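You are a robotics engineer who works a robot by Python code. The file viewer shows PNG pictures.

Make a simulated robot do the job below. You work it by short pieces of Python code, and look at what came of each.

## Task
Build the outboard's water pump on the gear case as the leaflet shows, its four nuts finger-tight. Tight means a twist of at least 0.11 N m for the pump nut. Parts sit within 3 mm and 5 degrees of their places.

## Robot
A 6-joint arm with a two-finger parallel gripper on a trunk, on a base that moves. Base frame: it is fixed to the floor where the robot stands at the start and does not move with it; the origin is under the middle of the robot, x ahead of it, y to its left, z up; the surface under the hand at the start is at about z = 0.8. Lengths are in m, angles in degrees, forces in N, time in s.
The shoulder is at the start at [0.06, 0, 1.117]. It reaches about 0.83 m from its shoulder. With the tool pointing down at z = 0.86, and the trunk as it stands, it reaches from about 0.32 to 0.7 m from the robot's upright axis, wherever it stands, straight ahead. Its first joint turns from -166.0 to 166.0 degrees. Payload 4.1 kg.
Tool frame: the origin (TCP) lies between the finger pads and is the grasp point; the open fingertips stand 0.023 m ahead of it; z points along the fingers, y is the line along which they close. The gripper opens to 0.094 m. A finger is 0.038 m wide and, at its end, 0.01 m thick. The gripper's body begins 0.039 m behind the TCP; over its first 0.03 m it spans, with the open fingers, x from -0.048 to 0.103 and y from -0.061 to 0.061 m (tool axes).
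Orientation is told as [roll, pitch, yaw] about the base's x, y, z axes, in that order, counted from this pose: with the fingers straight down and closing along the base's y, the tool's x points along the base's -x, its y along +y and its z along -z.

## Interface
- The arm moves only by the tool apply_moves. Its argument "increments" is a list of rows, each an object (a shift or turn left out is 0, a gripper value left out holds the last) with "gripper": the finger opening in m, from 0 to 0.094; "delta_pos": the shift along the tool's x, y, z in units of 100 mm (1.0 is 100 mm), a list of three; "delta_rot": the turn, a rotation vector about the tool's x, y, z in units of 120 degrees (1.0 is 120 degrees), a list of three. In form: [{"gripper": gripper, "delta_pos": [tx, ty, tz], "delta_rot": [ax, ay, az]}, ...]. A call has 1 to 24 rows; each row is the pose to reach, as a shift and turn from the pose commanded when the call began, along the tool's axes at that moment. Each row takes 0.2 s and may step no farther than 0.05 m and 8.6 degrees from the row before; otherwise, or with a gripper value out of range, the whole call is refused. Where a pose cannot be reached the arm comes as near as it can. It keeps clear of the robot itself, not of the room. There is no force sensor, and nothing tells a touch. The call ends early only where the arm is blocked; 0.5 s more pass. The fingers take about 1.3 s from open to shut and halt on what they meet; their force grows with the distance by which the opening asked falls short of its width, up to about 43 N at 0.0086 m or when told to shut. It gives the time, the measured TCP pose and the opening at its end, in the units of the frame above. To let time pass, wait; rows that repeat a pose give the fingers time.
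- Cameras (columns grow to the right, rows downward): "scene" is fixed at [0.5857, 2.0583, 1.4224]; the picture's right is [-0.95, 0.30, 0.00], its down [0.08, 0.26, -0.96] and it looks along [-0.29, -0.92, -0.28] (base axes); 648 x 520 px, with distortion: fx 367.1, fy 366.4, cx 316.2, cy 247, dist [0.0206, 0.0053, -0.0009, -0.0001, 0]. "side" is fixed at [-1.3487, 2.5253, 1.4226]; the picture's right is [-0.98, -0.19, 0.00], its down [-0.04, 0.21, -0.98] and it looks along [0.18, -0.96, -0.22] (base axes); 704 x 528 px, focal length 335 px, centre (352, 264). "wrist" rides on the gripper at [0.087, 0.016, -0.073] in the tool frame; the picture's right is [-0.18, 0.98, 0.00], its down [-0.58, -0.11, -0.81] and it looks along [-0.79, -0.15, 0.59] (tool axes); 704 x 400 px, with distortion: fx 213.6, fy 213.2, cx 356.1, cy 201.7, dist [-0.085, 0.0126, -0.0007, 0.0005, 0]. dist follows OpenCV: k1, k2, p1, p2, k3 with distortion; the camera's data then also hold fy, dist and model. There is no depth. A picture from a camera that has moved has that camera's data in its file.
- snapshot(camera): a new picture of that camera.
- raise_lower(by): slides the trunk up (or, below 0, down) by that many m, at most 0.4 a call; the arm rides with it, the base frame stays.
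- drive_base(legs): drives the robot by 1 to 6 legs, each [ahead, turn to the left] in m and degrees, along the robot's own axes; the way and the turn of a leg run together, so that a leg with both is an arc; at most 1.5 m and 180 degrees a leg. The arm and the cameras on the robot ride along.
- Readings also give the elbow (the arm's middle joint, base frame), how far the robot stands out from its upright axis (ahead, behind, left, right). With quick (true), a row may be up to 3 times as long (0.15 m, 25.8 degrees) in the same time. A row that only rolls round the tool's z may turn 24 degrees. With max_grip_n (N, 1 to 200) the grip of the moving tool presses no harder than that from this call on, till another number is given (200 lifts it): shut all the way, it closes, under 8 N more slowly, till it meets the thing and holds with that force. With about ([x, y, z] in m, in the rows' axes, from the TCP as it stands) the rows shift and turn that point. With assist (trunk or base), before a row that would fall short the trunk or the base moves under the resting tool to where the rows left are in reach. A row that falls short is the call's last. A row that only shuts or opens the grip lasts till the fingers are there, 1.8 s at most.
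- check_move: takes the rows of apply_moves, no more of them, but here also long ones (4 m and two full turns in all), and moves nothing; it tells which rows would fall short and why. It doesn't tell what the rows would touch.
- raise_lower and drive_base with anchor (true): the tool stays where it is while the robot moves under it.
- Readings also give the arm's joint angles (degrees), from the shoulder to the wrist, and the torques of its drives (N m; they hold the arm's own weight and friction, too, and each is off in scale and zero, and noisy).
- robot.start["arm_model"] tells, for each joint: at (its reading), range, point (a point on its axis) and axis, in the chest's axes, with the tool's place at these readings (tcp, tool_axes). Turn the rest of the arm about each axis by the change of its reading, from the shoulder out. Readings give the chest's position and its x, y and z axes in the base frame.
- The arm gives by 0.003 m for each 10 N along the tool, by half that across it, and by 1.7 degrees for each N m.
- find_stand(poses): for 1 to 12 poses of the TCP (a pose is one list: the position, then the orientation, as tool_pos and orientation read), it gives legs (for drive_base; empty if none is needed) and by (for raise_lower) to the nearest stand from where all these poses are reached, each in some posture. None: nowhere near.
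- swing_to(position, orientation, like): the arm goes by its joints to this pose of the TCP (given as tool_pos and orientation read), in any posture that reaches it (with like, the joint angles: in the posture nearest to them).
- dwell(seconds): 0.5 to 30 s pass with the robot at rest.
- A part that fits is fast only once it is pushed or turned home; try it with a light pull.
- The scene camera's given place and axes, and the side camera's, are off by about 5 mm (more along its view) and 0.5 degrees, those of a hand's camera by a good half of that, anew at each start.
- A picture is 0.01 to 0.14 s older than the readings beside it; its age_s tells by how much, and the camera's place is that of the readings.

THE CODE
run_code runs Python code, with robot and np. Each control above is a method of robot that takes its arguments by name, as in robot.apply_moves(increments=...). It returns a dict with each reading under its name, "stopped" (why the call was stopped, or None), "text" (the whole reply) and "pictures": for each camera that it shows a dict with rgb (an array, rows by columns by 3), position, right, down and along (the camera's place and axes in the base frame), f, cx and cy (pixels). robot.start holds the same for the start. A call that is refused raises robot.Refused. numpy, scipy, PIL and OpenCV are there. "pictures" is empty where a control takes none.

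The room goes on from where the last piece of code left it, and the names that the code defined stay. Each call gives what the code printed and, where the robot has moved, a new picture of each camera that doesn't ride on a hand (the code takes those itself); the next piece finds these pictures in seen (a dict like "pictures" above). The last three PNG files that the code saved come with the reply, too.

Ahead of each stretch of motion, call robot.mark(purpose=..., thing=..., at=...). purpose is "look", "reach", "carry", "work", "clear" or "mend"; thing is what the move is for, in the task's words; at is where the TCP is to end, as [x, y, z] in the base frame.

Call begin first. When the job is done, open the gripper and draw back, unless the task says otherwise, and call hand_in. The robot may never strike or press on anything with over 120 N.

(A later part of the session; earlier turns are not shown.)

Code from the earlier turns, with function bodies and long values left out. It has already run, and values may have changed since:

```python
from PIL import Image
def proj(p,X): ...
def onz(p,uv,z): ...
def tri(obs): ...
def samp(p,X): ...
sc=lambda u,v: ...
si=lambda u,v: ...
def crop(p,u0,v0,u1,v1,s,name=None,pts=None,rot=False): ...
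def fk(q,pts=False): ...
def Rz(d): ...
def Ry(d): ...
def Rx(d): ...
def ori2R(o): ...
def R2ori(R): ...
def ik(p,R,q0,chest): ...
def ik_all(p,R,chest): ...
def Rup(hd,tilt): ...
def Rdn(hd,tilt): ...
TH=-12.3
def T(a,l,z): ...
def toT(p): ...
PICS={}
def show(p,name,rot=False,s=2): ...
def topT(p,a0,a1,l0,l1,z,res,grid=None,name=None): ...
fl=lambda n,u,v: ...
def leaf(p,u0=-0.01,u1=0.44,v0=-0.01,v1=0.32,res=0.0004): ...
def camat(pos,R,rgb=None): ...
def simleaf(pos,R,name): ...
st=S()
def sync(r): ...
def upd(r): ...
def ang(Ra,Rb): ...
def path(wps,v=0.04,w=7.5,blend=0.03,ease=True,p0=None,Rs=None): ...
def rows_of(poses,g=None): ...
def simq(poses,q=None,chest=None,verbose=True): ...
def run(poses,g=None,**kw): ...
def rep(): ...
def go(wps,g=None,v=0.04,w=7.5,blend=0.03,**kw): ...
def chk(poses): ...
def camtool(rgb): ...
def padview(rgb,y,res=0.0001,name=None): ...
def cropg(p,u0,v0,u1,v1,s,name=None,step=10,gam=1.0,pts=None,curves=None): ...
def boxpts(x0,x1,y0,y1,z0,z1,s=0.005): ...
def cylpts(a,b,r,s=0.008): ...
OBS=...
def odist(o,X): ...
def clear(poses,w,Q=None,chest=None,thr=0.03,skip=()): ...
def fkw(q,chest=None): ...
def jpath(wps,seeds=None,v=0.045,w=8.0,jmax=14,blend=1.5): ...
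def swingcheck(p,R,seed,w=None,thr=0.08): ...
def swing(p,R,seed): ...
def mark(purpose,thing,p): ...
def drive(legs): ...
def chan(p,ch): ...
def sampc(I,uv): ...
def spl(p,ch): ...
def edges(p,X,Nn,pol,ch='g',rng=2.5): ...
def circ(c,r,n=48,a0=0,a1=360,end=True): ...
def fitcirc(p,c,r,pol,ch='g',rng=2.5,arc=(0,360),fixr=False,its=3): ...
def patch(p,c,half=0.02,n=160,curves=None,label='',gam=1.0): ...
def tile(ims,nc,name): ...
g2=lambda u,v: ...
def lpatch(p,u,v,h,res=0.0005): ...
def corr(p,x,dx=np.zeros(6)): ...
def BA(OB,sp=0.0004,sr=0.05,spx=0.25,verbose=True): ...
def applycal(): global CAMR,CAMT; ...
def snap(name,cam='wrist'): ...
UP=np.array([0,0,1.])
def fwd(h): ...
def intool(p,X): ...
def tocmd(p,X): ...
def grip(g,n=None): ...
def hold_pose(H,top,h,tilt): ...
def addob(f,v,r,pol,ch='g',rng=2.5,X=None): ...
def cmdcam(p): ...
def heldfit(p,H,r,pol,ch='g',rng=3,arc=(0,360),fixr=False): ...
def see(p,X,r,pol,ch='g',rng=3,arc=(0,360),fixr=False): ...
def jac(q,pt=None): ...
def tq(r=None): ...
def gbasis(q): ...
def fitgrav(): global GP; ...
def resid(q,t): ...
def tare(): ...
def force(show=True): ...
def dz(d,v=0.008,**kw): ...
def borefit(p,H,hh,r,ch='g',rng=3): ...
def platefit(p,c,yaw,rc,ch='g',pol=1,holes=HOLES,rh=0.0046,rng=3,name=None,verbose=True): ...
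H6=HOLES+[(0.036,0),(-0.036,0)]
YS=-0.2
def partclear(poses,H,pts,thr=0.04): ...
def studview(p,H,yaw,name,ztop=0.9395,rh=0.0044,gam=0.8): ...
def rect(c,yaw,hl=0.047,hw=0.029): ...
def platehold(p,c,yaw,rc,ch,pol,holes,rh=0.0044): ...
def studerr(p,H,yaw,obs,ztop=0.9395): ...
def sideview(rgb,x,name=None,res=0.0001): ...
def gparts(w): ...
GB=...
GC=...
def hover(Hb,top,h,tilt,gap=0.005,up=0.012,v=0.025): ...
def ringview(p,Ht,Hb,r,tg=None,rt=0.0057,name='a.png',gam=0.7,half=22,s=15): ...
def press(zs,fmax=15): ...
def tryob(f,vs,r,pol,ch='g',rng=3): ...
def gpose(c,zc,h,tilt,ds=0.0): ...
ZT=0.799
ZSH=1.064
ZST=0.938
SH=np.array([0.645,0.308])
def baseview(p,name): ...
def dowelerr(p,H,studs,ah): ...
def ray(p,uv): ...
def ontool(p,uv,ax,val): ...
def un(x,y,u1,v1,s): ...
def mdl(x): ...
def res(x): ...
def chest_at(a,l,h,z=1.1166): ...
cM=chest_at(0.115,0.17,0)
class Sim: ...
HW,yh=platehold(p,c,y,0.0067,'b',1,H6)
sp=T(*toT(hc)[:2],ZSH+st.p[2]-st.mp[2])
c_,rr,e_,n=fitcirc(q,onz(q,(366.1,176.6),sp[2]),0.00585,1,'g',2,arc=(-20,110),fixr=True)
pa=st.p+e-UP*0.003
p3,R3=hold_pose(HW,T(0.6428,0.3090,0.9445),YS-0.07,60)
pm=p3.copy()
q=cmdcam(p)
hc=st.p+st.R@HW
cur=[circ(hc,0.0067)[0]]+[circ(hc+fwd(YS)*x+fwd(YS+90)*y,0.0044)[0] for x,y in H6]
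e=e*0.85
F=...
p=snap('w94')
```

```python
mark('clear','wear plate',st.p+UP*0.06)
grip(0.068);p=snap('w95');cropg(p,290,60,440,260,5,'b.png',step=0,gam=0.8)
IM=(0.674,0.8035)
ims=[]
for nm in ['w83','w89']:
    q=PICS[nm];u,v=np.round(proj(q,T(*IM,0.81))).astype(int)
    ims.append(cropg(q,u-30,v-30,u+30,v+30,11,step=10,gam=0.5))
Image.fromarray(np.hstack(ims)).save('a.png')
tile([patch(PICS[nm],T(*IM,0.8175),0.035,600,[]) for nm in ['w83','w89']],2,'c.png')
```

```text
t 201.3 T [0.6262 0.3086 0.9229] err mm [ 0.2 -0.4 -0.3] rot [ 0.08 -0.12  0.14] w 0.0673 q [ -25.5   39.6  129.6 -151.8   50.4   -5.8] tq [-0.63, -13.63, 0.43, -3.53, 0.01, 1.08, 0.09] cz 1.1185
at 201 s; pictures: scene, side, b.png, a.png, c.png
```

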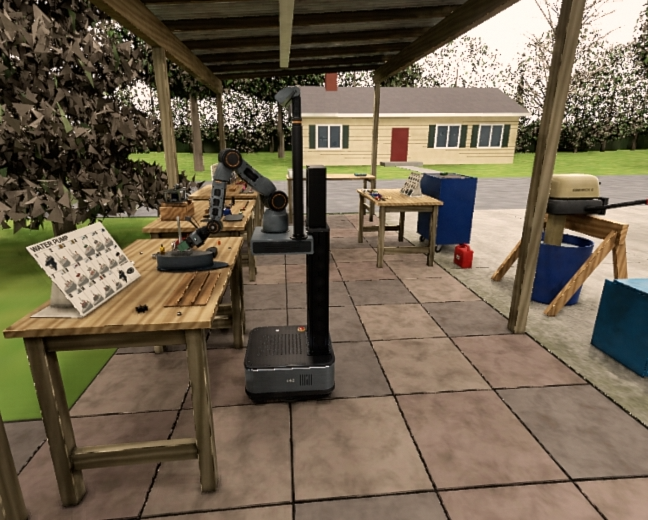

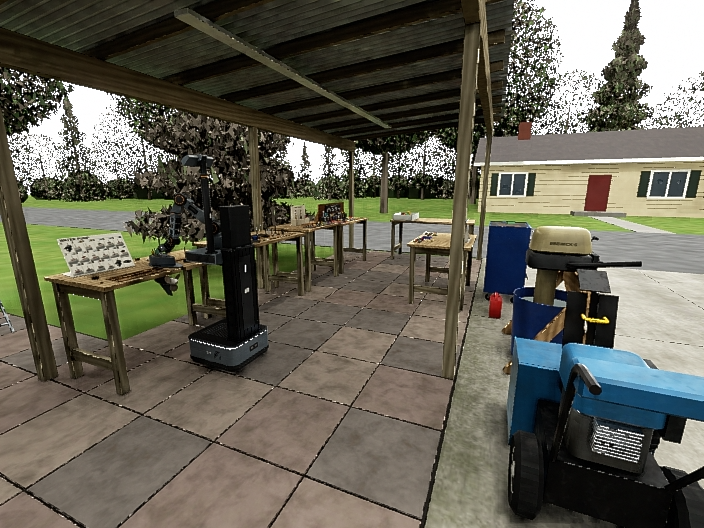

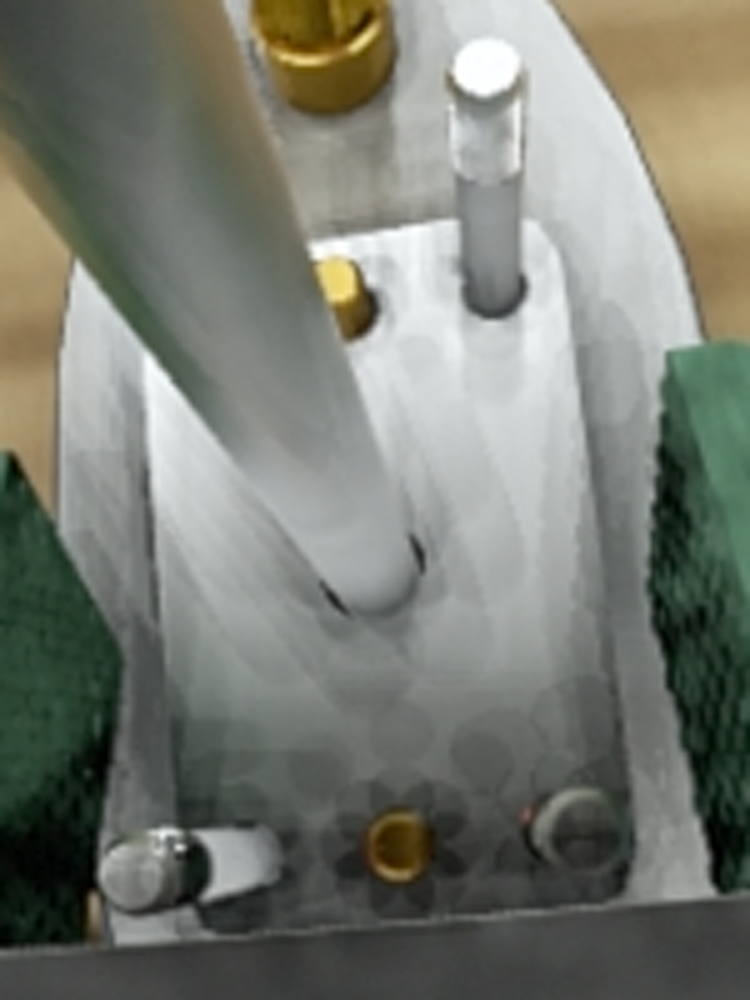

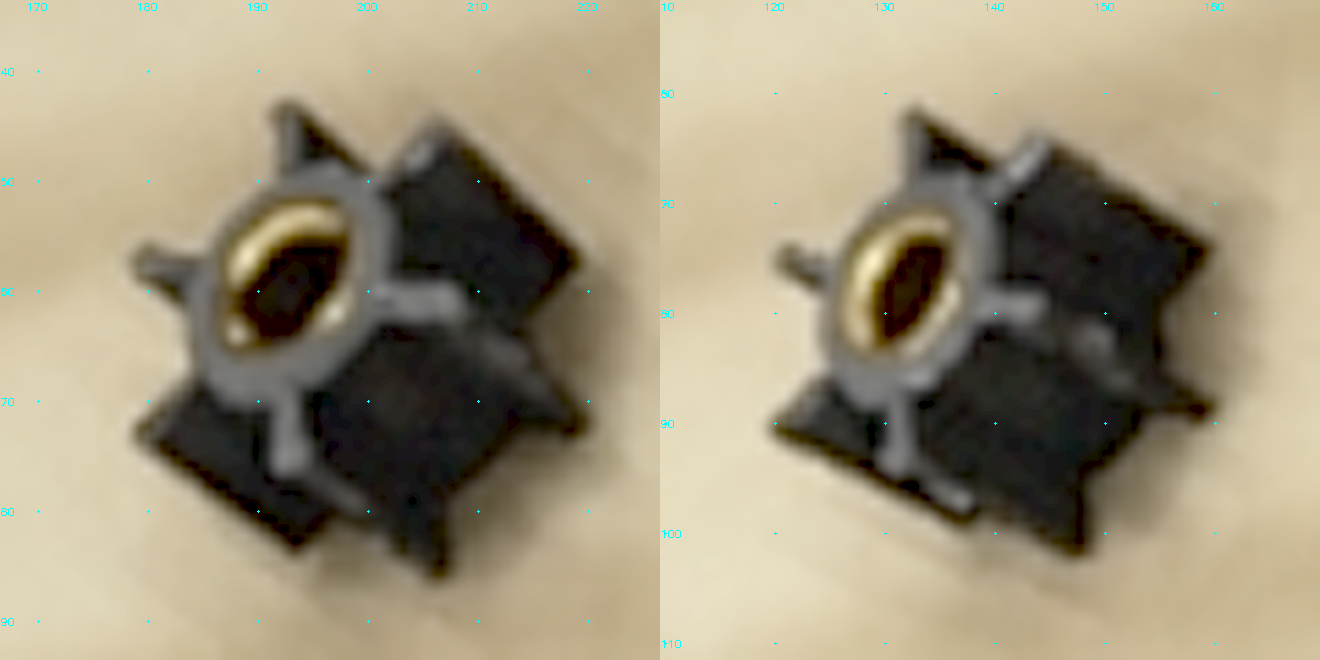

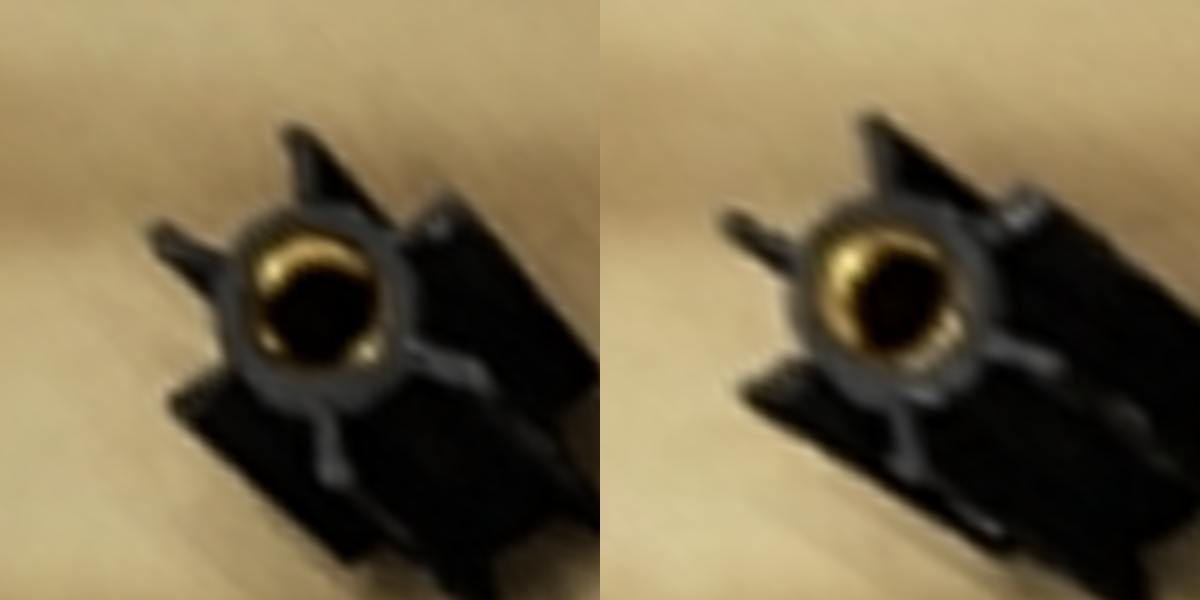

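```python
a,b=PICS['w83'],PICS['w89']
tips=[((192.5,43.2),(132.3,61.8)),((179.3,57.2),(120.6,74.8)),((179.4,73.0),(119.8,90.5)),((192.7,76.2),(131,94.2)),((208.5,61.2),(144.5,79.3)),((206.3,45),(144.3,64.3))]
for u1,u2 in tips: print(toT(tri([(a,np.array(u1)),(b,np.array(u2))])[0]))
for u1,u2 in [((219,57),(159.7,73.8)),((219.8,72.5),(159.8,88.8)),((206.8,85.6),(148,101.6)),((193.7,83.3),(137.8,99))]: print('bot',toT(tri([(a,np.array(u1)),(b,np.array(u2))])[0]),toT(onz(a,u1,ZT)))
bot=np.array([toT(onz(a,u,ZT)) for u in [(219,57),(219.8,72.5),(206.8,85.6),(193.7,83.3)]])
for z in [0.815,0.817,0.819,0.821]:
    X=np.array([toT(onz(a,u[0],z)) for u in tips]);c=X.mean(0);d=X-c
    print(z,c,np.hypot(d[:,0],d[:,1]).mean(),np.degrees(np.arctan2(d[:,1],d[:,0])).round(),'shift to bottoms',(X[[5,4,3,2]]-bot)[:,:2].mean(0)*1000)
print(GB.min(0),GB.max(0),GC.min(0),GC.max(0))
for z0 in np.arange(-0.039,-0.2,-0.015):
    m=(GB[:,2]<=z0+1e-6)&(GB[:,2]>z0-0.015)
    if m.any(): print(round(z0,3),GB[m].min(0),GB[m].max(0))
```

```text
[0.6894 0.7997 0.8211]
[0.6774 0.8155 0.8212]
[0.6565 0.8116 0.8225]
[0.6484 0.795  0.8217]
[0.6617 0.7782 0.8207]
[0.6825 0.783  0.8198]
bot [0.6827 0.7828 0.803 ] [0.6864 0.7862 0.799 ]
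bot [0.6633 0.7811 0.8024] [0.6661 0.784  0.799 ]
bot [0.6497 0.7949 0.8044] [0.6544 0.8003 0.799 ]
bot [0.6587 0.8144 0.803 ] [0.6622 0.8186 0.799 ]
0.815 [0.6759 0.804  0.815 ] 0.020872669611806338 [   7.   66.  125. -176. -113.  -52.] shift to bottoms [1.4242 1.4363]
0.817 [0.6736 0.8017 0.817 ] 0.020606869217107436 [   7.   66.  125. -176. -113.  -52.] shift to bottoms [-0.8406 -0.8044]
0.819 [0.6712 0.7994 0.819 ] 0.020341068822408607 [   7.   66.  125. -176. -113.  -52.] shift to bottoms [-3.1054 -3.0451]
0.821 [0.6689 0.7971 0.821 ] 0.020075268427709746 [   7.   66.  125. -176. -113.  -52.] shift to bottoms [-5.3702 -5.2859]
[-0.048 -0.061 -0.2  ] [ 0.0399  0.061  -0.039 ] [ 0.0278 -0.0043 -0.1156] [ 0.1217  0.035  -0.0555]
-0.039 [-0.022  -0.054  -0.0526] [ 0.022  0.054 -0.039]
-0.054 [-0.048  -0.061  -0.0667] [ 0.033   0.061  -0.0553]
-0.069 [-0.048  -0.061  -0.0807] [ 0.033   0.061  -0.0706]
-0.084 [-0.048 -0.061 -0.095] [ 0.0399  0.061  -0.0853]
-0.099 [-0.04   -0.04   -0.1083] [ 0.0399  0.0399 -0.0992]
-0.114 [-0.04   -0.04   -0.1267] [ 0.0399  0.0399 -0.1175]
-0.129 [-0.04   -0.04   -0.1358] [ 0.0399  0.0399 -0.1358]
-0.144 [-0.04   -0.04   -0.1542] [ 0.0399  0.0399 -0.145 ]
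-0.159 [-0.04   -0.04   -0.1725] [ 0.0399  0.0399 -0.1633]
-0.174 [-0.04   -0.04   -0.1817] [ 0.0399  0.0399 -0.1817]
-0.189 [-0.04 -0.04 -0.2 ] [ 0.0399  0.0399 -0.1908]
at 201 s; pictures: none, as the robot has not moved
```

```python
def base_now():
    off=Rz(-cM[1])@(cM[0]-T(0.115,0.17,0));x=st.chest[0]-Rz(st.chest[1])@off
    return toT(x)[0],toT(x)[1],st.chest[1]-TH
OFFC=Rz(-cM[1])@(cM[0]-T(0.115,0.17,0));OFFC[2]=0
def chest_at(a,l,h,z=None): return (T(a,l,0)+Rz(TH+h)@OFFC+UP*(st.chest[0][2] if z is None else z),TH+h)
def arc_pts(b,legs,n=6):
    a,l,h=b;out=[]
    for s,t in legs:
        for i in range(n):
            hm=np.radians(h+t/n/2);c=s/n*(np.sinc(t/n/360));a+=c*np.cos(hm);l+=c*np.sin(hm);h+=t/n;out.append((a,l,h))
    return out
def drivecheck(q,legs,w,H=None,pts=None,b=None):
    B=arc_pts(b or base_now(),legs)
    for x in B[1::2]:
        c=chest_at(*x);po=fkw(q,c);print(np.round(x,3),toT(po[0]).round(3),end=' ');clear([po],w,[q],c,thr=0.08)
    return chest_at(*B[-1])
b=base_now();print(b,OFFC)
OBS.pop('red');OBS['base']=OBS['base'][:5]+(0.8965,);print(OBS['base'],OBS['imp'],OBS['cav'])
IM=(0.6745,0.8025)
cI=chest_at(*arc_pts(b,[[0.15,30]])[-1])
pg,Rg=gpose(IM,ZT+0.003,6,60,-0.005);print(toT(pg),ik_all(pg,Rg,cI))
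qI,e=ik(pg+UP*0.13,Rg,np.array([-40,60,80,-90,60,-40.]),cI);print(qI,e)
pM,RM=fkw(qI);print(toT(pM))
drivecheck(qI,[[0.15,30]],0.055)
PP=path([(st.p+T(-0.003,0,0.05),st.R),(st.p+T(-0.04,0.02,0.075),st.R),(st.p+T(-0.03,0.10,0.075),Rup(TH-6,60)),(pM,RM)],v=0.036,blend=0.015)
Q,E=simq(PP);clear(PP,0.068,Q)
```

```text
(np.float64(0.11402939903417837), np.float64(0.1714526790848317), np.float64(-0.7620422544359826)) [0.003  0.0021 0.    ]
('b', 0.598, 0.692, 0.279, 0.337, 0.8965) ('c', 0.674, 0.8035, 0.023, 0.82) ('e', 0.6, 0.308, 0.195, 0.075, 0.816)
[0.6691 0.8019 0.83  ] [array([-40.,  82.,  52., -83.,  51., -56.]), array([-40.,  82.,  51.,  97., -51., 124.])]
[-40.1687  63.1565  64.8327 -78.6594  52.1652 -63.1544] 1.9209507254873686e-05
[0.7673 0.4802 0.96  ]
[0.164 0.175 9.238] [0.754 0.593 0.96 ] clear: 
[ 0.212  0.187 19.238] [0.72  0.701 0.96 ] clear: 
[ 0.258  0.208 29.238] [0.669 0.802 0.96 ] clear: 
n 12 maxerr 0.0 maxstep [ 5.  7. 13. 11.  4.  7.] min [ -44.   24.   65. -151.   44.  -63.] max [-26.  63. 136. -79.  52.  -7.] end [-40.  63.  65. -79.  52. -63.]
clear: fing-NR 9.6@0, fing-NL 11.8@0, cam-shaft 13.2@0, fing-base 16.7@0, fing-shaft 21.7@2, body-NL 22.6@0, body-NR 22.7@0, fing-FR 27.8@0, fing-FL 28.4@0
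at 201 s; pictures: none, as the robot has not moved
```

```python
pg,Rg=gpose(IM,ZT+0.0035,6,65,-0.0065)
qI,e=ik(pg+UP*0.13,Rg,qI,cI);pM,RM=fkw(qI);print(toT(pM),qI)
PP=path([(st.p+T(-0.003,0,0.05),st.R),(st.p+T(-0.04,0.02,0.075),st.R),(st.p+T(-0.03,0.10,0.075),Rup(TH-6,61)),(pM,RM)],v=0.036,blend=0.015)
Q,E=simq(PP);clear(PP,0.068,Q)
G=[0.068]*5+[0.05]*(len(PP)-5)
mark('reach','impeller',pg)
run(PP,G);p=snap('w96');show(p,'b.png')
drive([[0.15,30]])
PP=path([(pg+UP*0.025,Rg)],v=0.035);Q,E=simq(PP);clear(PP,0.05,Q,skip=('imp',))
run(PP);p=snap('w97');show(p,'a.png')
tile([patch(p,T(*IM,0.8165),0.035,800,[circ(T(*IM,0.8165),0.021)[0]],gam=0.6)],1,'c.png')
```

```text
[0.7664 0.4806 0.9594] [-40.8781  64.2367  65.4879 -84.9495  54.9369 -57.704 ]
n 12 maxerr 0.0 maxstep [ 5.  7. 13. 11.  4.  7.] min [ -44.   24.   65. -151.   44.  -58.] max [-26.  64. 136. -85.  55.  -7.] end [-41.  64.  65. -85.  55. -58.]
clear: fing-NR 9.6@0, fing-NL 11.8@0, cam-shaft 13.2@0, fing-base 16.6@0, fing-shaft 21.6@2, body-NL 22.6@0, body-NR 22.7@0, fing-FR 27.8@0, fing-FL 28.4@0
t 204.1 T [0.7678 0.4816 0.9588] err mm [ 1.4  1.1 -0.6] rot [-0.02  0.26  0.04] w 0.0496 q [-40.9  64.2  65.3 -84.6  54.9 -58.2] tq [-0.46, -21.41, 0.49, -7.19, -0.73, 0.48, 0.11] cz 1.1185
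base [0.2578 0.209 ] 29.0 None
t 206.2 T [0.6705 0.7981 0.9583] err mm [0. 0. 0.] rot [0. 0. 0.] w 0.0496 q [-40.9  64.1  65.7 -84.9  54.8 -57.8] tq [-0.57, -20.87, 0.43, -7.46, -0.66, 0.55, 0.05] cz 1.1177
n 4 maxerr 0.0 maxstep [0. 5. 4. 1. 0. 2.] min [-41.  66.  55. -88.  55. -56.] max [-41.  80.  65. -86.  55. -52.] end [-41.  80.  55. -88.  55. -52.]
clear: fing-table 28.9@3
t 207.4 T [0.6686 0.8034 0.8544] err mm [ 0.4  1.5 -0. ] rot [-0.08  0.01  0.02] w 0.0496 q [-41.1  79.9  53.8 -87.6  54.7 -52.9] tq [-0.67, -21.9, 0.35, -6.86, -0.72, 0.58, 0.11] cz 1.1177
at 207 s; pictures: scene, side, b.png, a.png, c.png
```

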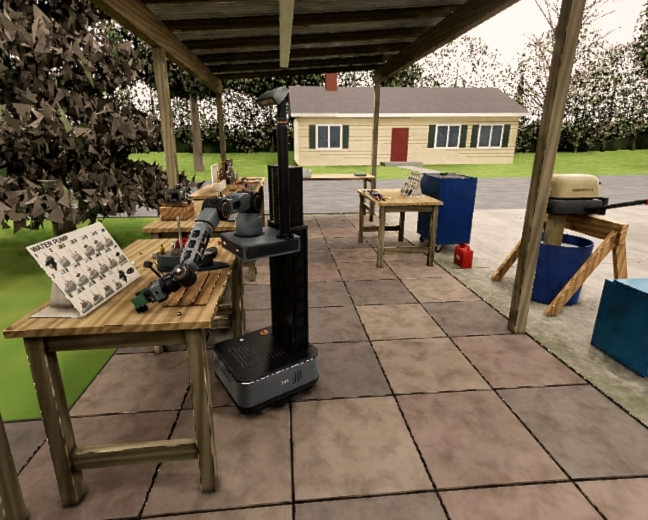

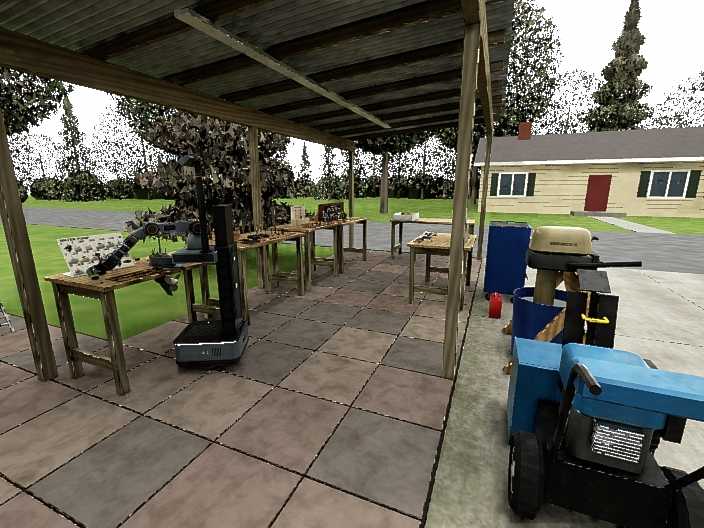

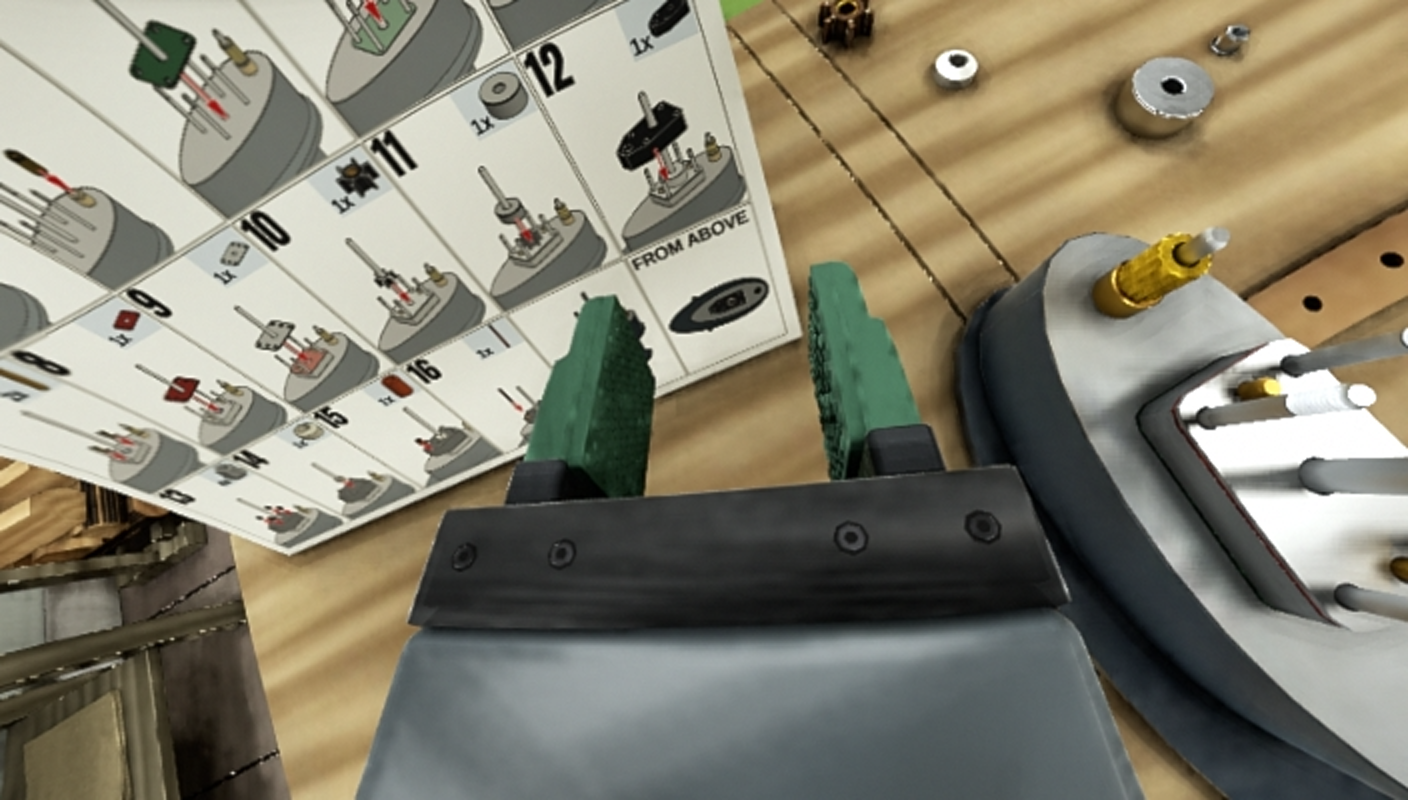

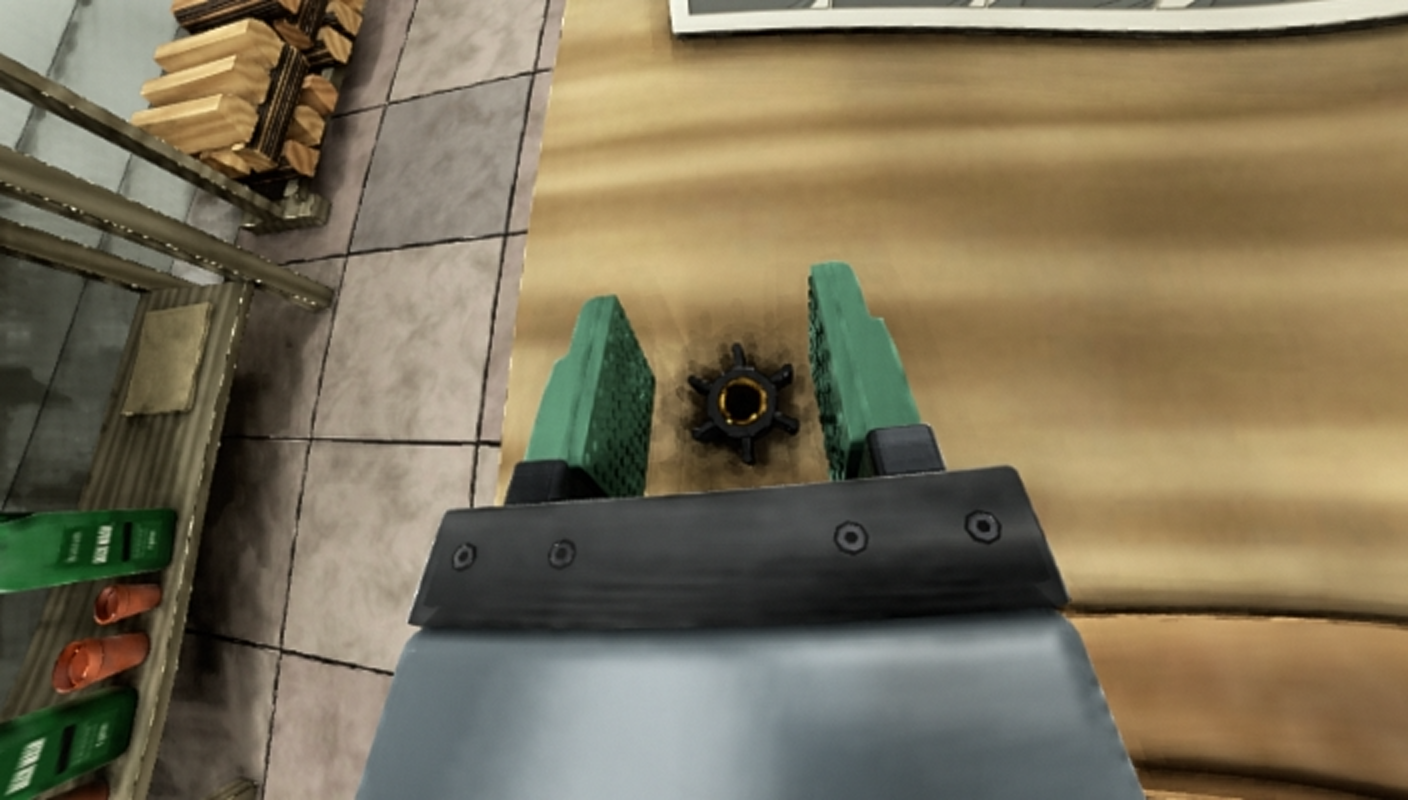

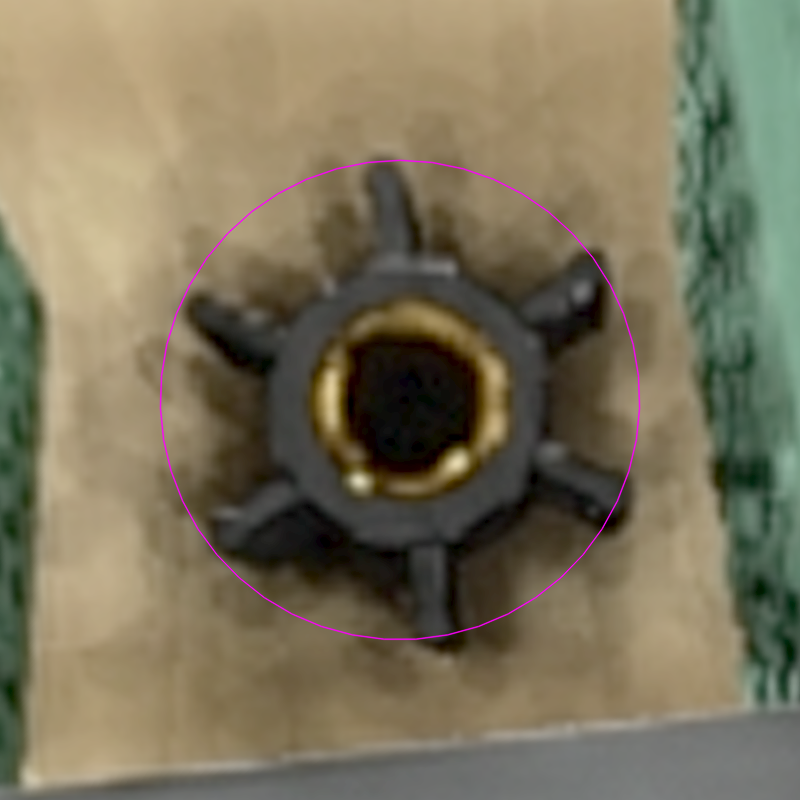

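```python
c=see(p,T(0.6747,0.8015,0.8165),0.0085,-1,'r',3)
cc=toT(c);pg,Rg=gpose((cc[0]-0.0003,cc[1]),ZT+0.0035,6,65,-0.0065)
go([(pg,Rg)],v=0.012);p=snap('w98');grip(0.0,15);p2_=snap('w99')
c=T(0.6747,0.8015,0.8165)
tile([patch(x,c,0.03,600,[],gam=0.6) for x in (p,p2_)],2,'a.png')
cropg(PICS['w96'],225,70,305,150,10,'b.png',step=0,gam=0.8)
```

```text
seen [0.6746 0.8013 0.8165] r 8.02 e 0.25 43 cmd [0.6731 0.8005 0.8162]
t 208.5 T [0.6656 0.801  0.8299] err mm [-0.9  1.2  0.5] rot [-0.03  0.1   0.11] w 0.0496 q [-41.3  83.4  51.5 -88.4  54.8 -51.5] tq [-0.45, -21.69, 0.4, -6.64, -0.69, 0.61, 0.13] cz 1.1177
t 210.1 T [0.6655 0.8008 0.8294] err mm [-1.1  1.1 -0. ] rot [-0.08  0.01  0.12] w 0.0372 q [-41.3  83.4  51.6 -88.4  54.8 -51.4] tq [-0.45, -21.36, 0.38, -6.47, -0.56, 0.68, 0.12] cz 1.1177
at 210 s; pictures: scene, side, a.png, b.png
```

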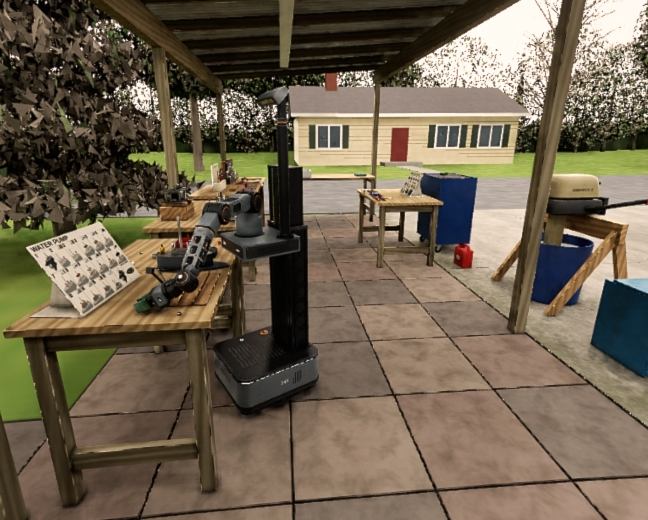

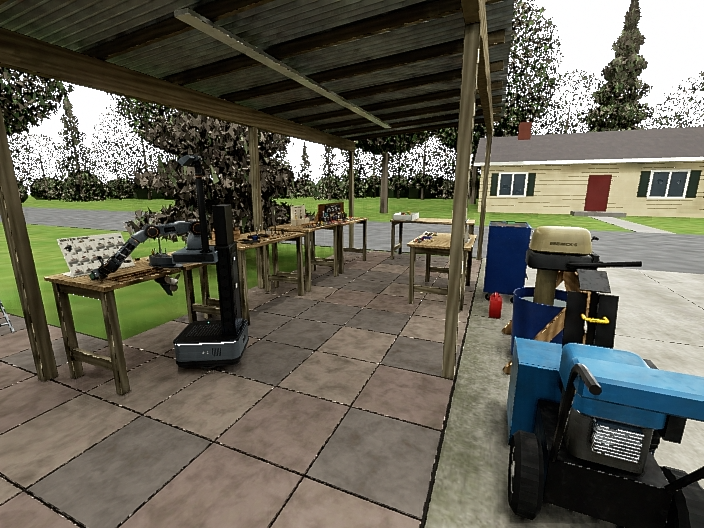

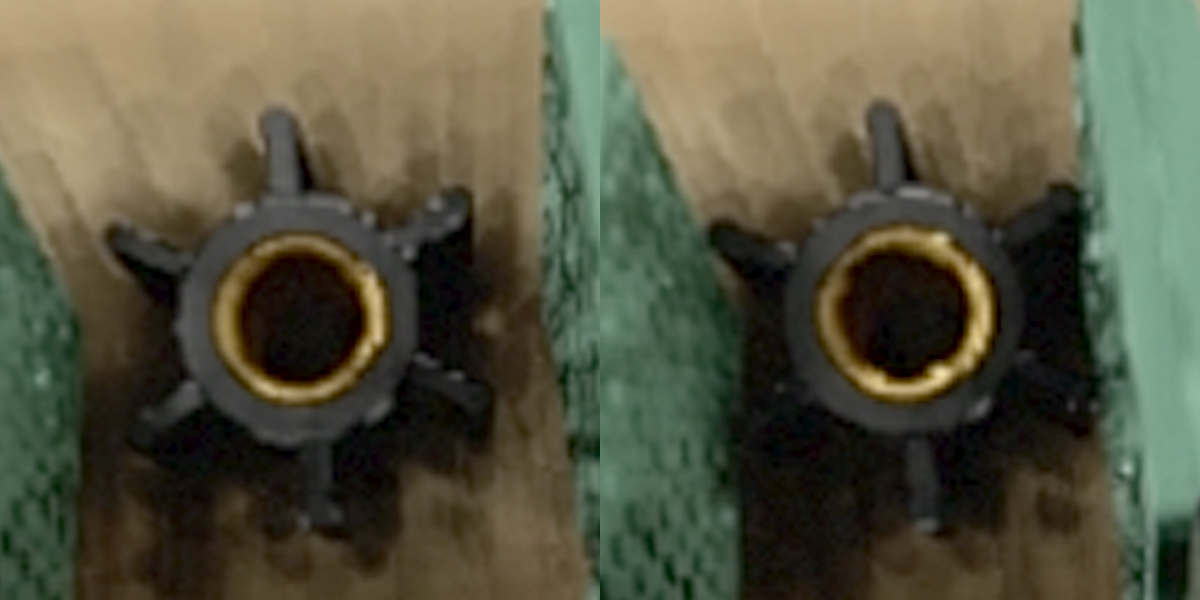

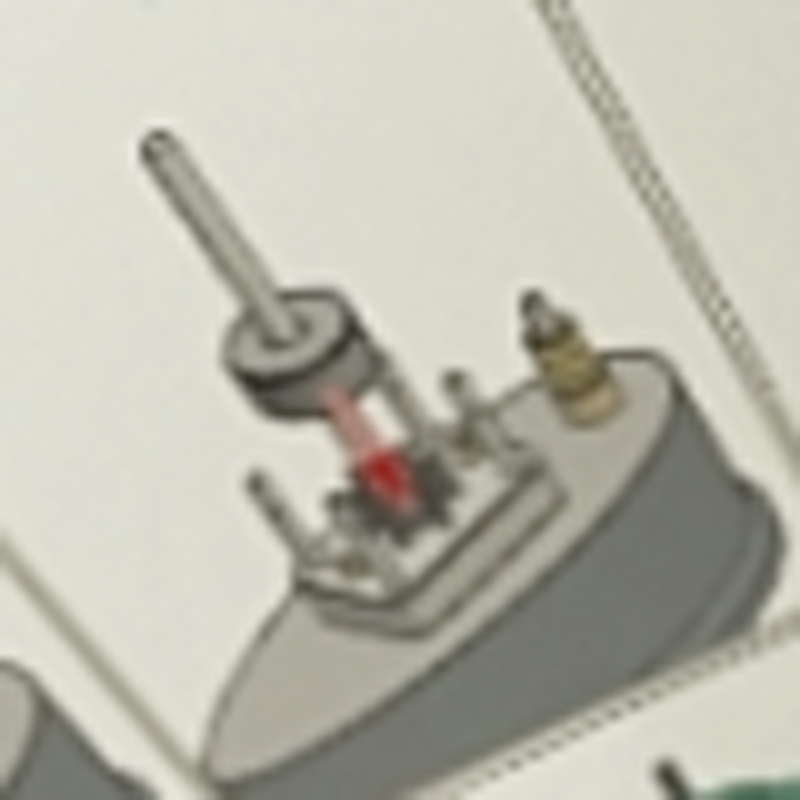

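```python
p=PICS['w99']
c,rr,e,n=fitcirc(p,T(0.675,0.801,0.8165),0.0088,-1,'r',2.5);HI=intool(p,c);print(HI*1000,rr,e)
legs=[[-0.15,-29.5]]
cM2=chest_at(*arc_pts(base_now(),legs)[-1]);print(arc_pts(base_now(),legs)[-1])
HH=-35
p2,R2=hold_pose(HI,T(0.6435,0.3087,ZSH+0.0175+0.005),HH,65)
print(ik_all(p2,R2,cM2))
for zc in [0.915,0.912,0.909,0.906,0.903]:
    p4,R4=hold_pose(HI,T(*SH,zc+0.014),HH,65);S=ik_all(p4,R4,cM2);print(zc,S[0],end=' ');clear([(p4,R4)],0.038,[S[0]],cM2,thr=0.012)
qh,e=ik(p2+T(-0.0,0.09,0.03),Rup(TH-30,65),np.array([-40,15,120,-70,60,-60.]),cM2);print(qh,e)
pL,RL=fkw(qh);print(toT(pL))
IP=np.array([T(*x) for x in boxpts(-0.021,0.021,-0.021,0.021,-0.0175,0,0.004)])
PP=path([(st.p+UP*0.05,st.R),(pL,RL)],v=0.04,blend=0.02);Q,E=simq(PP);clear(PP,0.038,Q,skip=('imp',));partclear(PP[1:],HI,IP)
drivecheck(qh,legs,0.038)
```

```text
[-8.5505  0.0689 13.1119] 0.008365972850372704 0.2310567680096722
(np.float64(0.11416795200600428), np.float64(0.16978685370724453), np.float64(-0.3778248363569201))
[array([-36.,  21., 116., -85.,  59., -49.]), array([-36.,  21., 116.,  95., -59., 131.])]
0.915 [-36.  44. 114. -98.  60. -24.] clear: fing-NR 0.4@0, fing-FL 4.2@0, body-NL 7.6@0, cam-shaft 11.3@0, fing-NL 11.4@0
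0.912 [-36.  45. 113. -99.  60. -24.] clear: fing-NR 0.4@0, fing-FL 3.7@0, body-NL 6.4@0, cam-shaft 11.3@0, fing-NL 11.4@0
0.909 [-36.  45. 113. -99.  60. -23.] clear: fing-NR 0.4@0, fing-FL 3.4@0, body-NL 5.2@0, cam-shaft 11.3@0, fing-NL 11.4@0
0.906 [-36.  46. 113. -99.  60. -23.] clear: fing-NR 0.4@0, fing-FL 3.3@0, body-NL 4.0@0, fing-base 10.3@0, cam-shaft 11.3@0, fing-NL 11.4@0
0.903 [-36.  46. 113. -99.  60. -23.] clear: fing-NR 0.4@0, body-NL 2.9@0, fing-FL 3.3@0, fing-base 7.3@0, fing-d2 10.3@0, cam-shaft 11.3@0, fing-NL 11.4@0
[-44.6159  24.4293 104.2934 -78.6167  62.8357 -57.5513] 5.780093484318023e-06
[0.5976 0.6674 1.1298]
n 10 maxerr 0.0 maxstep [1. 8. 9. 2. 1. 3.] min [-45.  24.  55. -89.  55. -58.] max [-41.  80. 104. -79.  63. -48.] end [-45.  24. 104. -79.  63. -58.]
clear: fing-table 22.9@0
part: {'imp': (np.float64(34.2), 0)}
[ 0.212  0.186 19.289] [0.626 0.582 1.13 ] clear: 
[0.164 0.174 9.456] [0.639 0.493 1.13 ] clear: 
[ 0.114  0.17  -0.378] [0.637 0.403 1.13 ] clear: fing-shaft 71.0@0
at 210 s; pictures: none, as the robot has not moved
```

```python
HH=-34.5
mark('carry','impeller',hold_pose(HI,T(*SH,0.92),HH,65)[0])
run(PP);drive(legs)
p2,R2=hold_pose(HI,T(0.6435,0.3087,ZSH+0.0175+0.005),HH,65)
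PP=path([(p2+UP*0.018,R2),(p2+UP*0.005,R2)],v=0.025,blend=0.01)+[(p2,R2)];Q,E=simq(PP);partclear(PP,HI,IP)
run(PP);p=snap('w100');show(p,'a.png')
q=cmdcam(p);hc=st.p+st.R@HI;sp=T(*toT(hc)[:2],ZSH+st.p[2]-st.mp[2])
cropg(q,335,160,405,230,13,'b.png',curves=[circ(hc,0.0084)[0],circ(sp,0.0044)[0]],pts=[sp],step=5,gam=0.6)
```

```text
t 212.7 T [0.5956 0.6689 1.1288] err mm [-2.1  1.6 -1. ] rot [-0.14  0.13  0.24] w 0.0372 q [-45.   24.6 104.1 -78.3  62.9 -57.8] tq [-0.33, -13.51, 0.4, -7.61, -0.79, 0.69, 0.12] cz 1.1177
base [0.1138 0.1739] 0.3000000000000007 None
t 214.7 T [0.6328 0.4115 1.1293] err mm [0. 0. 0.] rot [0. 0. 0.] w 0.0372 q [-45.1  24.9 103.6 -78.   63.4 -57.9] tq [-0.49, -14.02, 0.39, -7.4, -0.76, 0.62, 0.08] cz 1.1174
n 7 maxerr 0.0 maxstep [2. 1. 3. 2. 1. 2.] min [-44.  19. 105. -86.  58. -57.] max [-35.  24. 116. -79.  63. -49.] end [-35.  21. 116. -86.  58. -49.]
part: {'shaft': (np.float64(5.0), 6)}
t 216.6 T [0.6363 0.3149 1.0999] err mm [-0.4  1.4  0.1] rot [0.04 0.1  0.01] w 0.0372 q [-35.2  20.9 116.  -85.7  58.5 -49. ] tq [-0.16, -12.19, 0.42, -7.1, -0.72, 0.66, 0.12] cz 1.1174
at 217 s; pictures: scene, side, a.png, b.png
```

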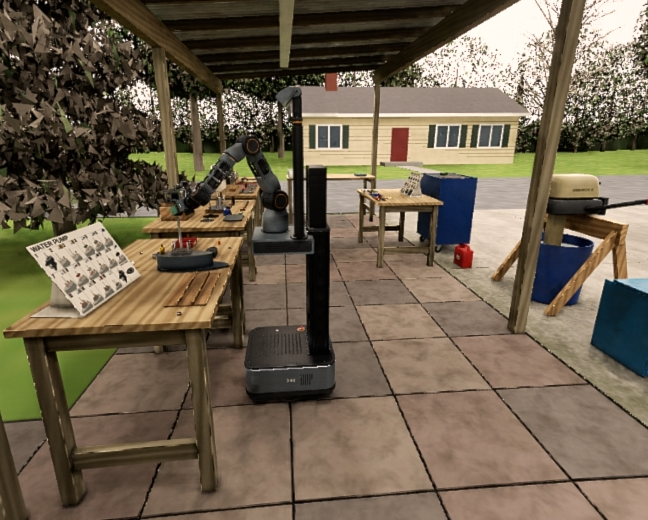

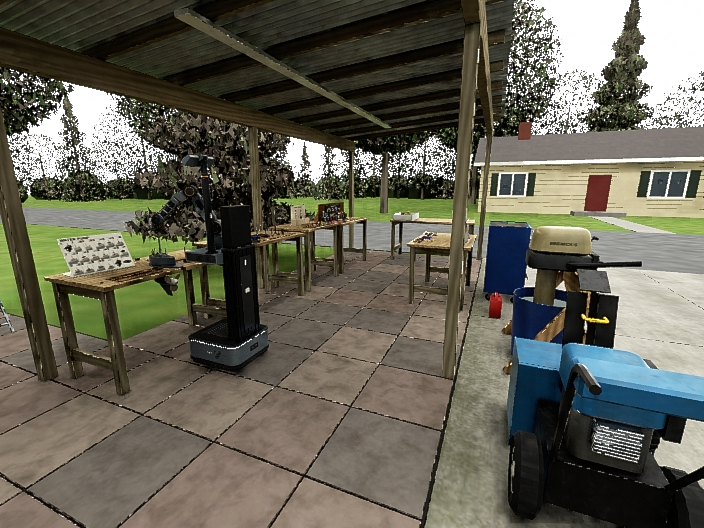

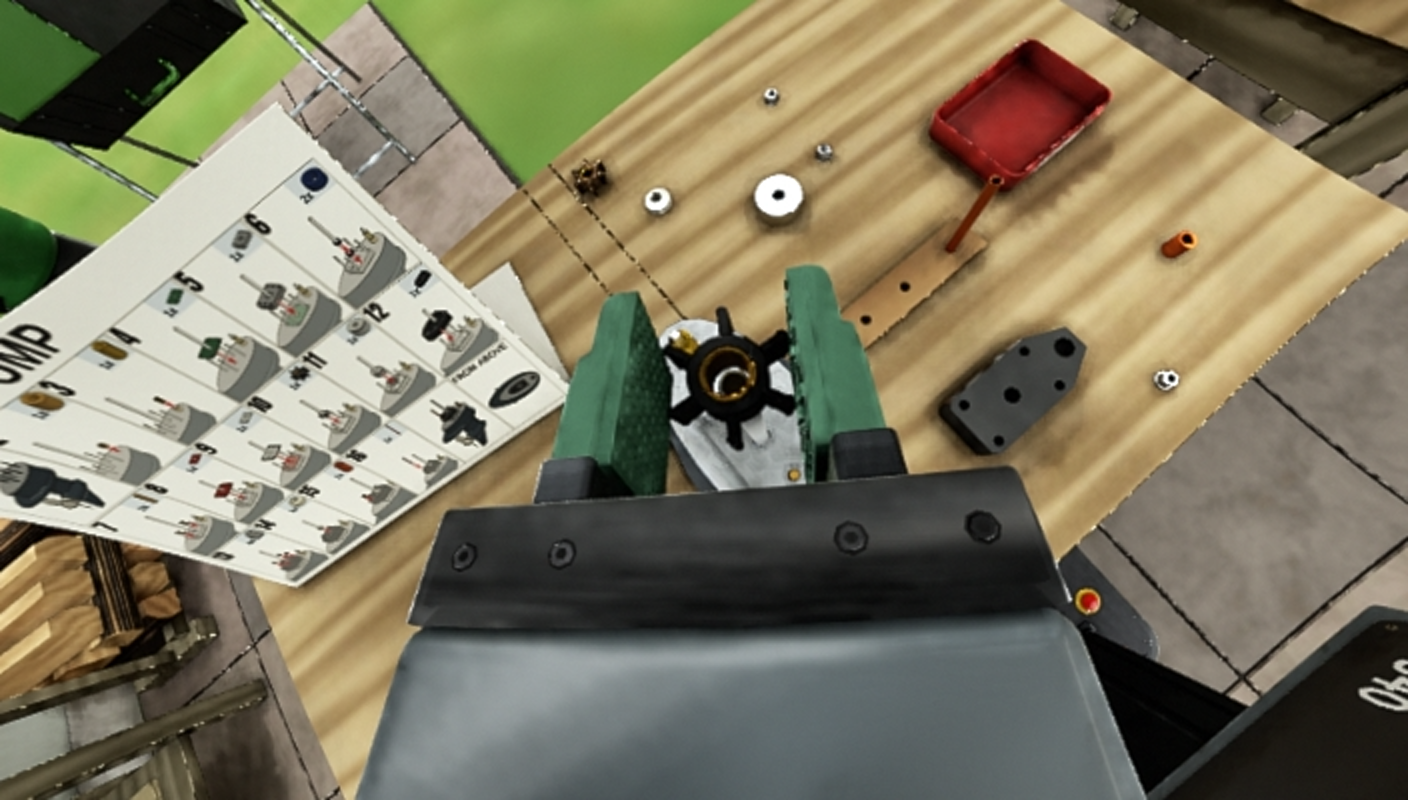

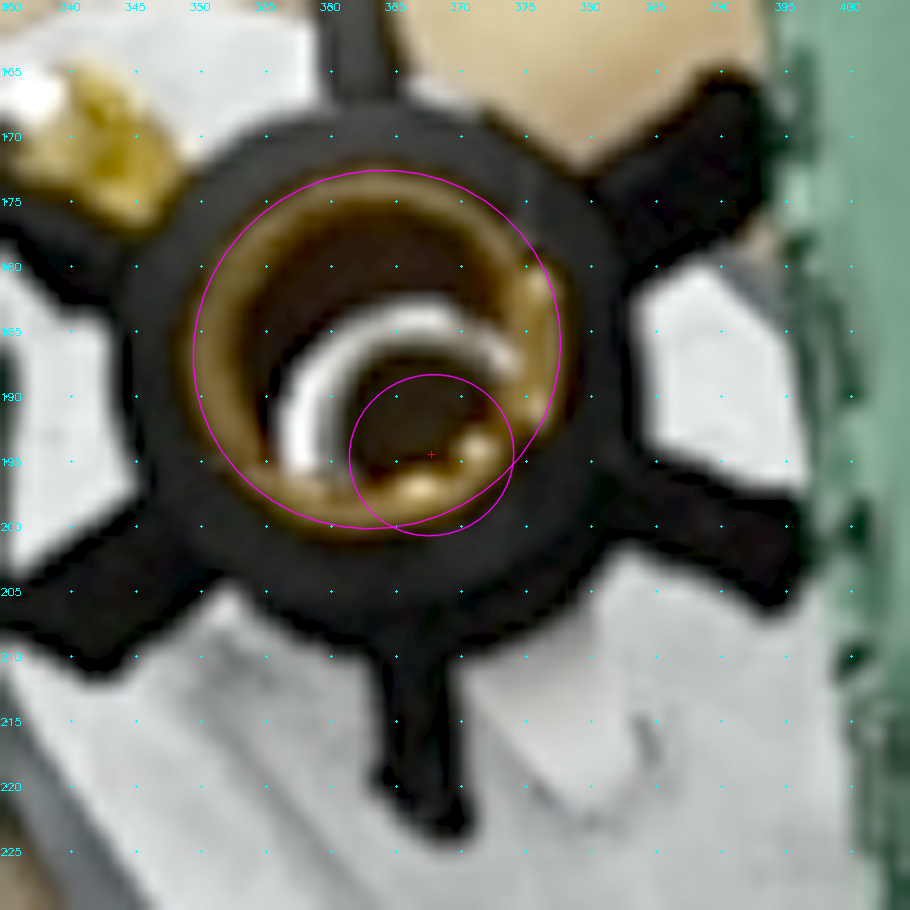

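```python
HI,_=heldfit(p,HI,0.0084,-1,'r',2)
hc=st.p+st.R@HI;sp=T(*toT(hc)[:2],sp[2])
c_,rr,e_,n=fitcirc(q,onz(q,(367.5,193.8),sp[2]),0.00585,1,'g',2,arc=(-70,60),fixr=True);e=c_-sp;print(toT(e)*1000,e_,n)
tare()
pa=st.p+e-UP*0.002
run([(pa,st.R),(pa-UP*0.004,st.R),(pa-UP*0.009,st.R),(pa-UP*0.015,st.R),(pa-UP*0.022,st.R)]);F=force()
p=snap('w101');q=cmdcam(p);hc=st.p+st.R@HI
cropg(q,325,150,415,240,10,'b.png',curves=[circ(hc,0.0084)[0]],step=0,gam=0.6)
```

```text
held [-8.55 -0.07 13.12] r 8.23 e 0.34 48
[ 0.8705 -0.1668  0.    ] 0.20992678377033952 48
t 218.1 T [0.6376 0.3131 1.0757] err mm [ 0.  -0.2 -0.1] rot [ 0.07  0.07 -0.  ] w 0.0372 q [-35.1  24.1 116.4 -88.1  58.3 -44.6] tq [-1.31, -12.95, 0.41, -5.65, -0.42, 0.68, 0.09] cz 1.1174
   force on tool (a,l,z) [ 4.1 -1.3 -0.2] res [-1.15 -0.29  1.12  0.25 -0.04 -0.03]
at 218 s; pictures: scene, side, b.png
```

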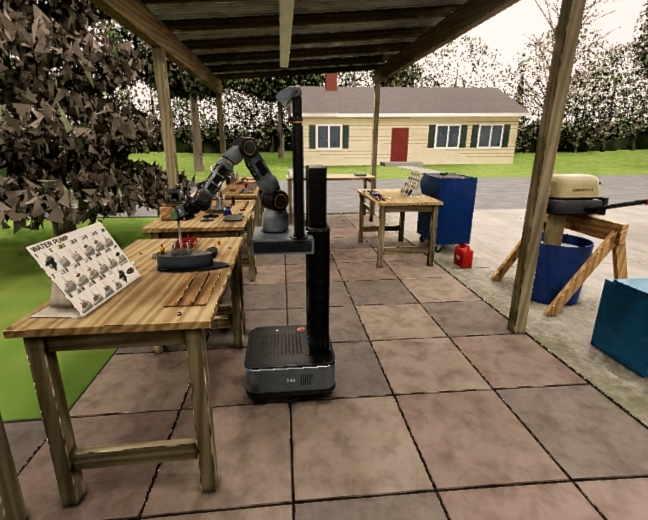

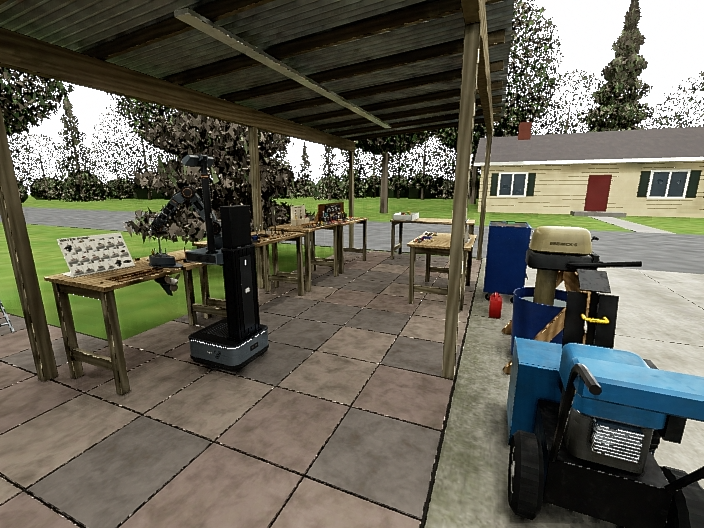

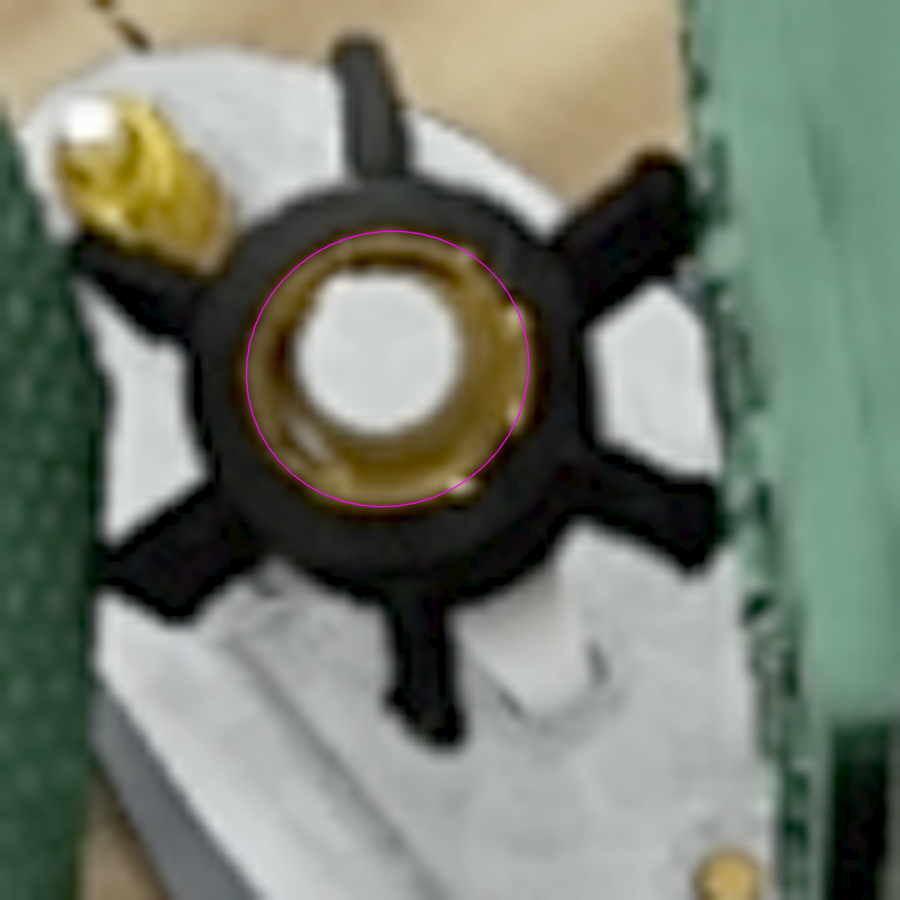

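```python
b=st.p+T(0.0005,-0.0001,0)
go([(T(*toT(b)[:2],1.04),st.R),(T(*toT(b)[:2],0.97),st.R)],v=0.02,blend=0.005);F=force()
go([(T(*toT(b)[:2],0.938),st.R)],v=0.007);F=force()
p=snap('w102');show(p,'a.png')
```

```text
t 219.8 T [0.6367 0.3129 0.9704] err mm [-1.4 -0.3  0.4] rot [-0.01  0.16 -0.17] w 0.0372 q [-35.1  39.7 115.2 -96.9  58.9 -27.8] tq [-1.97, -15.15, 0.49, -4.28, -0.33, 0.82, 0.12] cz 1.1174
   force on tool (a,l,z) [ 4.9 -2.5 -1.5] res [-1.81 -0.54  0.96  0.12 -0.1  -0.  ]
t 221.5 T [0.6383 0.314  0.9372] err mm [ 0.2  0.8 -0.8] rot [ 0.01  0.13 -0.08] w 0.0372 q [-35.1  45.  113.6 -99.1  59.3 -23.6] tq [-0.46, -15.11, 0.43, -4.85, -0.35, 0.97, 0.11] cz 1.1174
   force on tool (a,l,z) [ 0.8 -0.4 -0.4] res [-0.3   0.06 -0.05  0.03  0.02 -0.01]
at 221 s; pictures: scene, side, a.png
```

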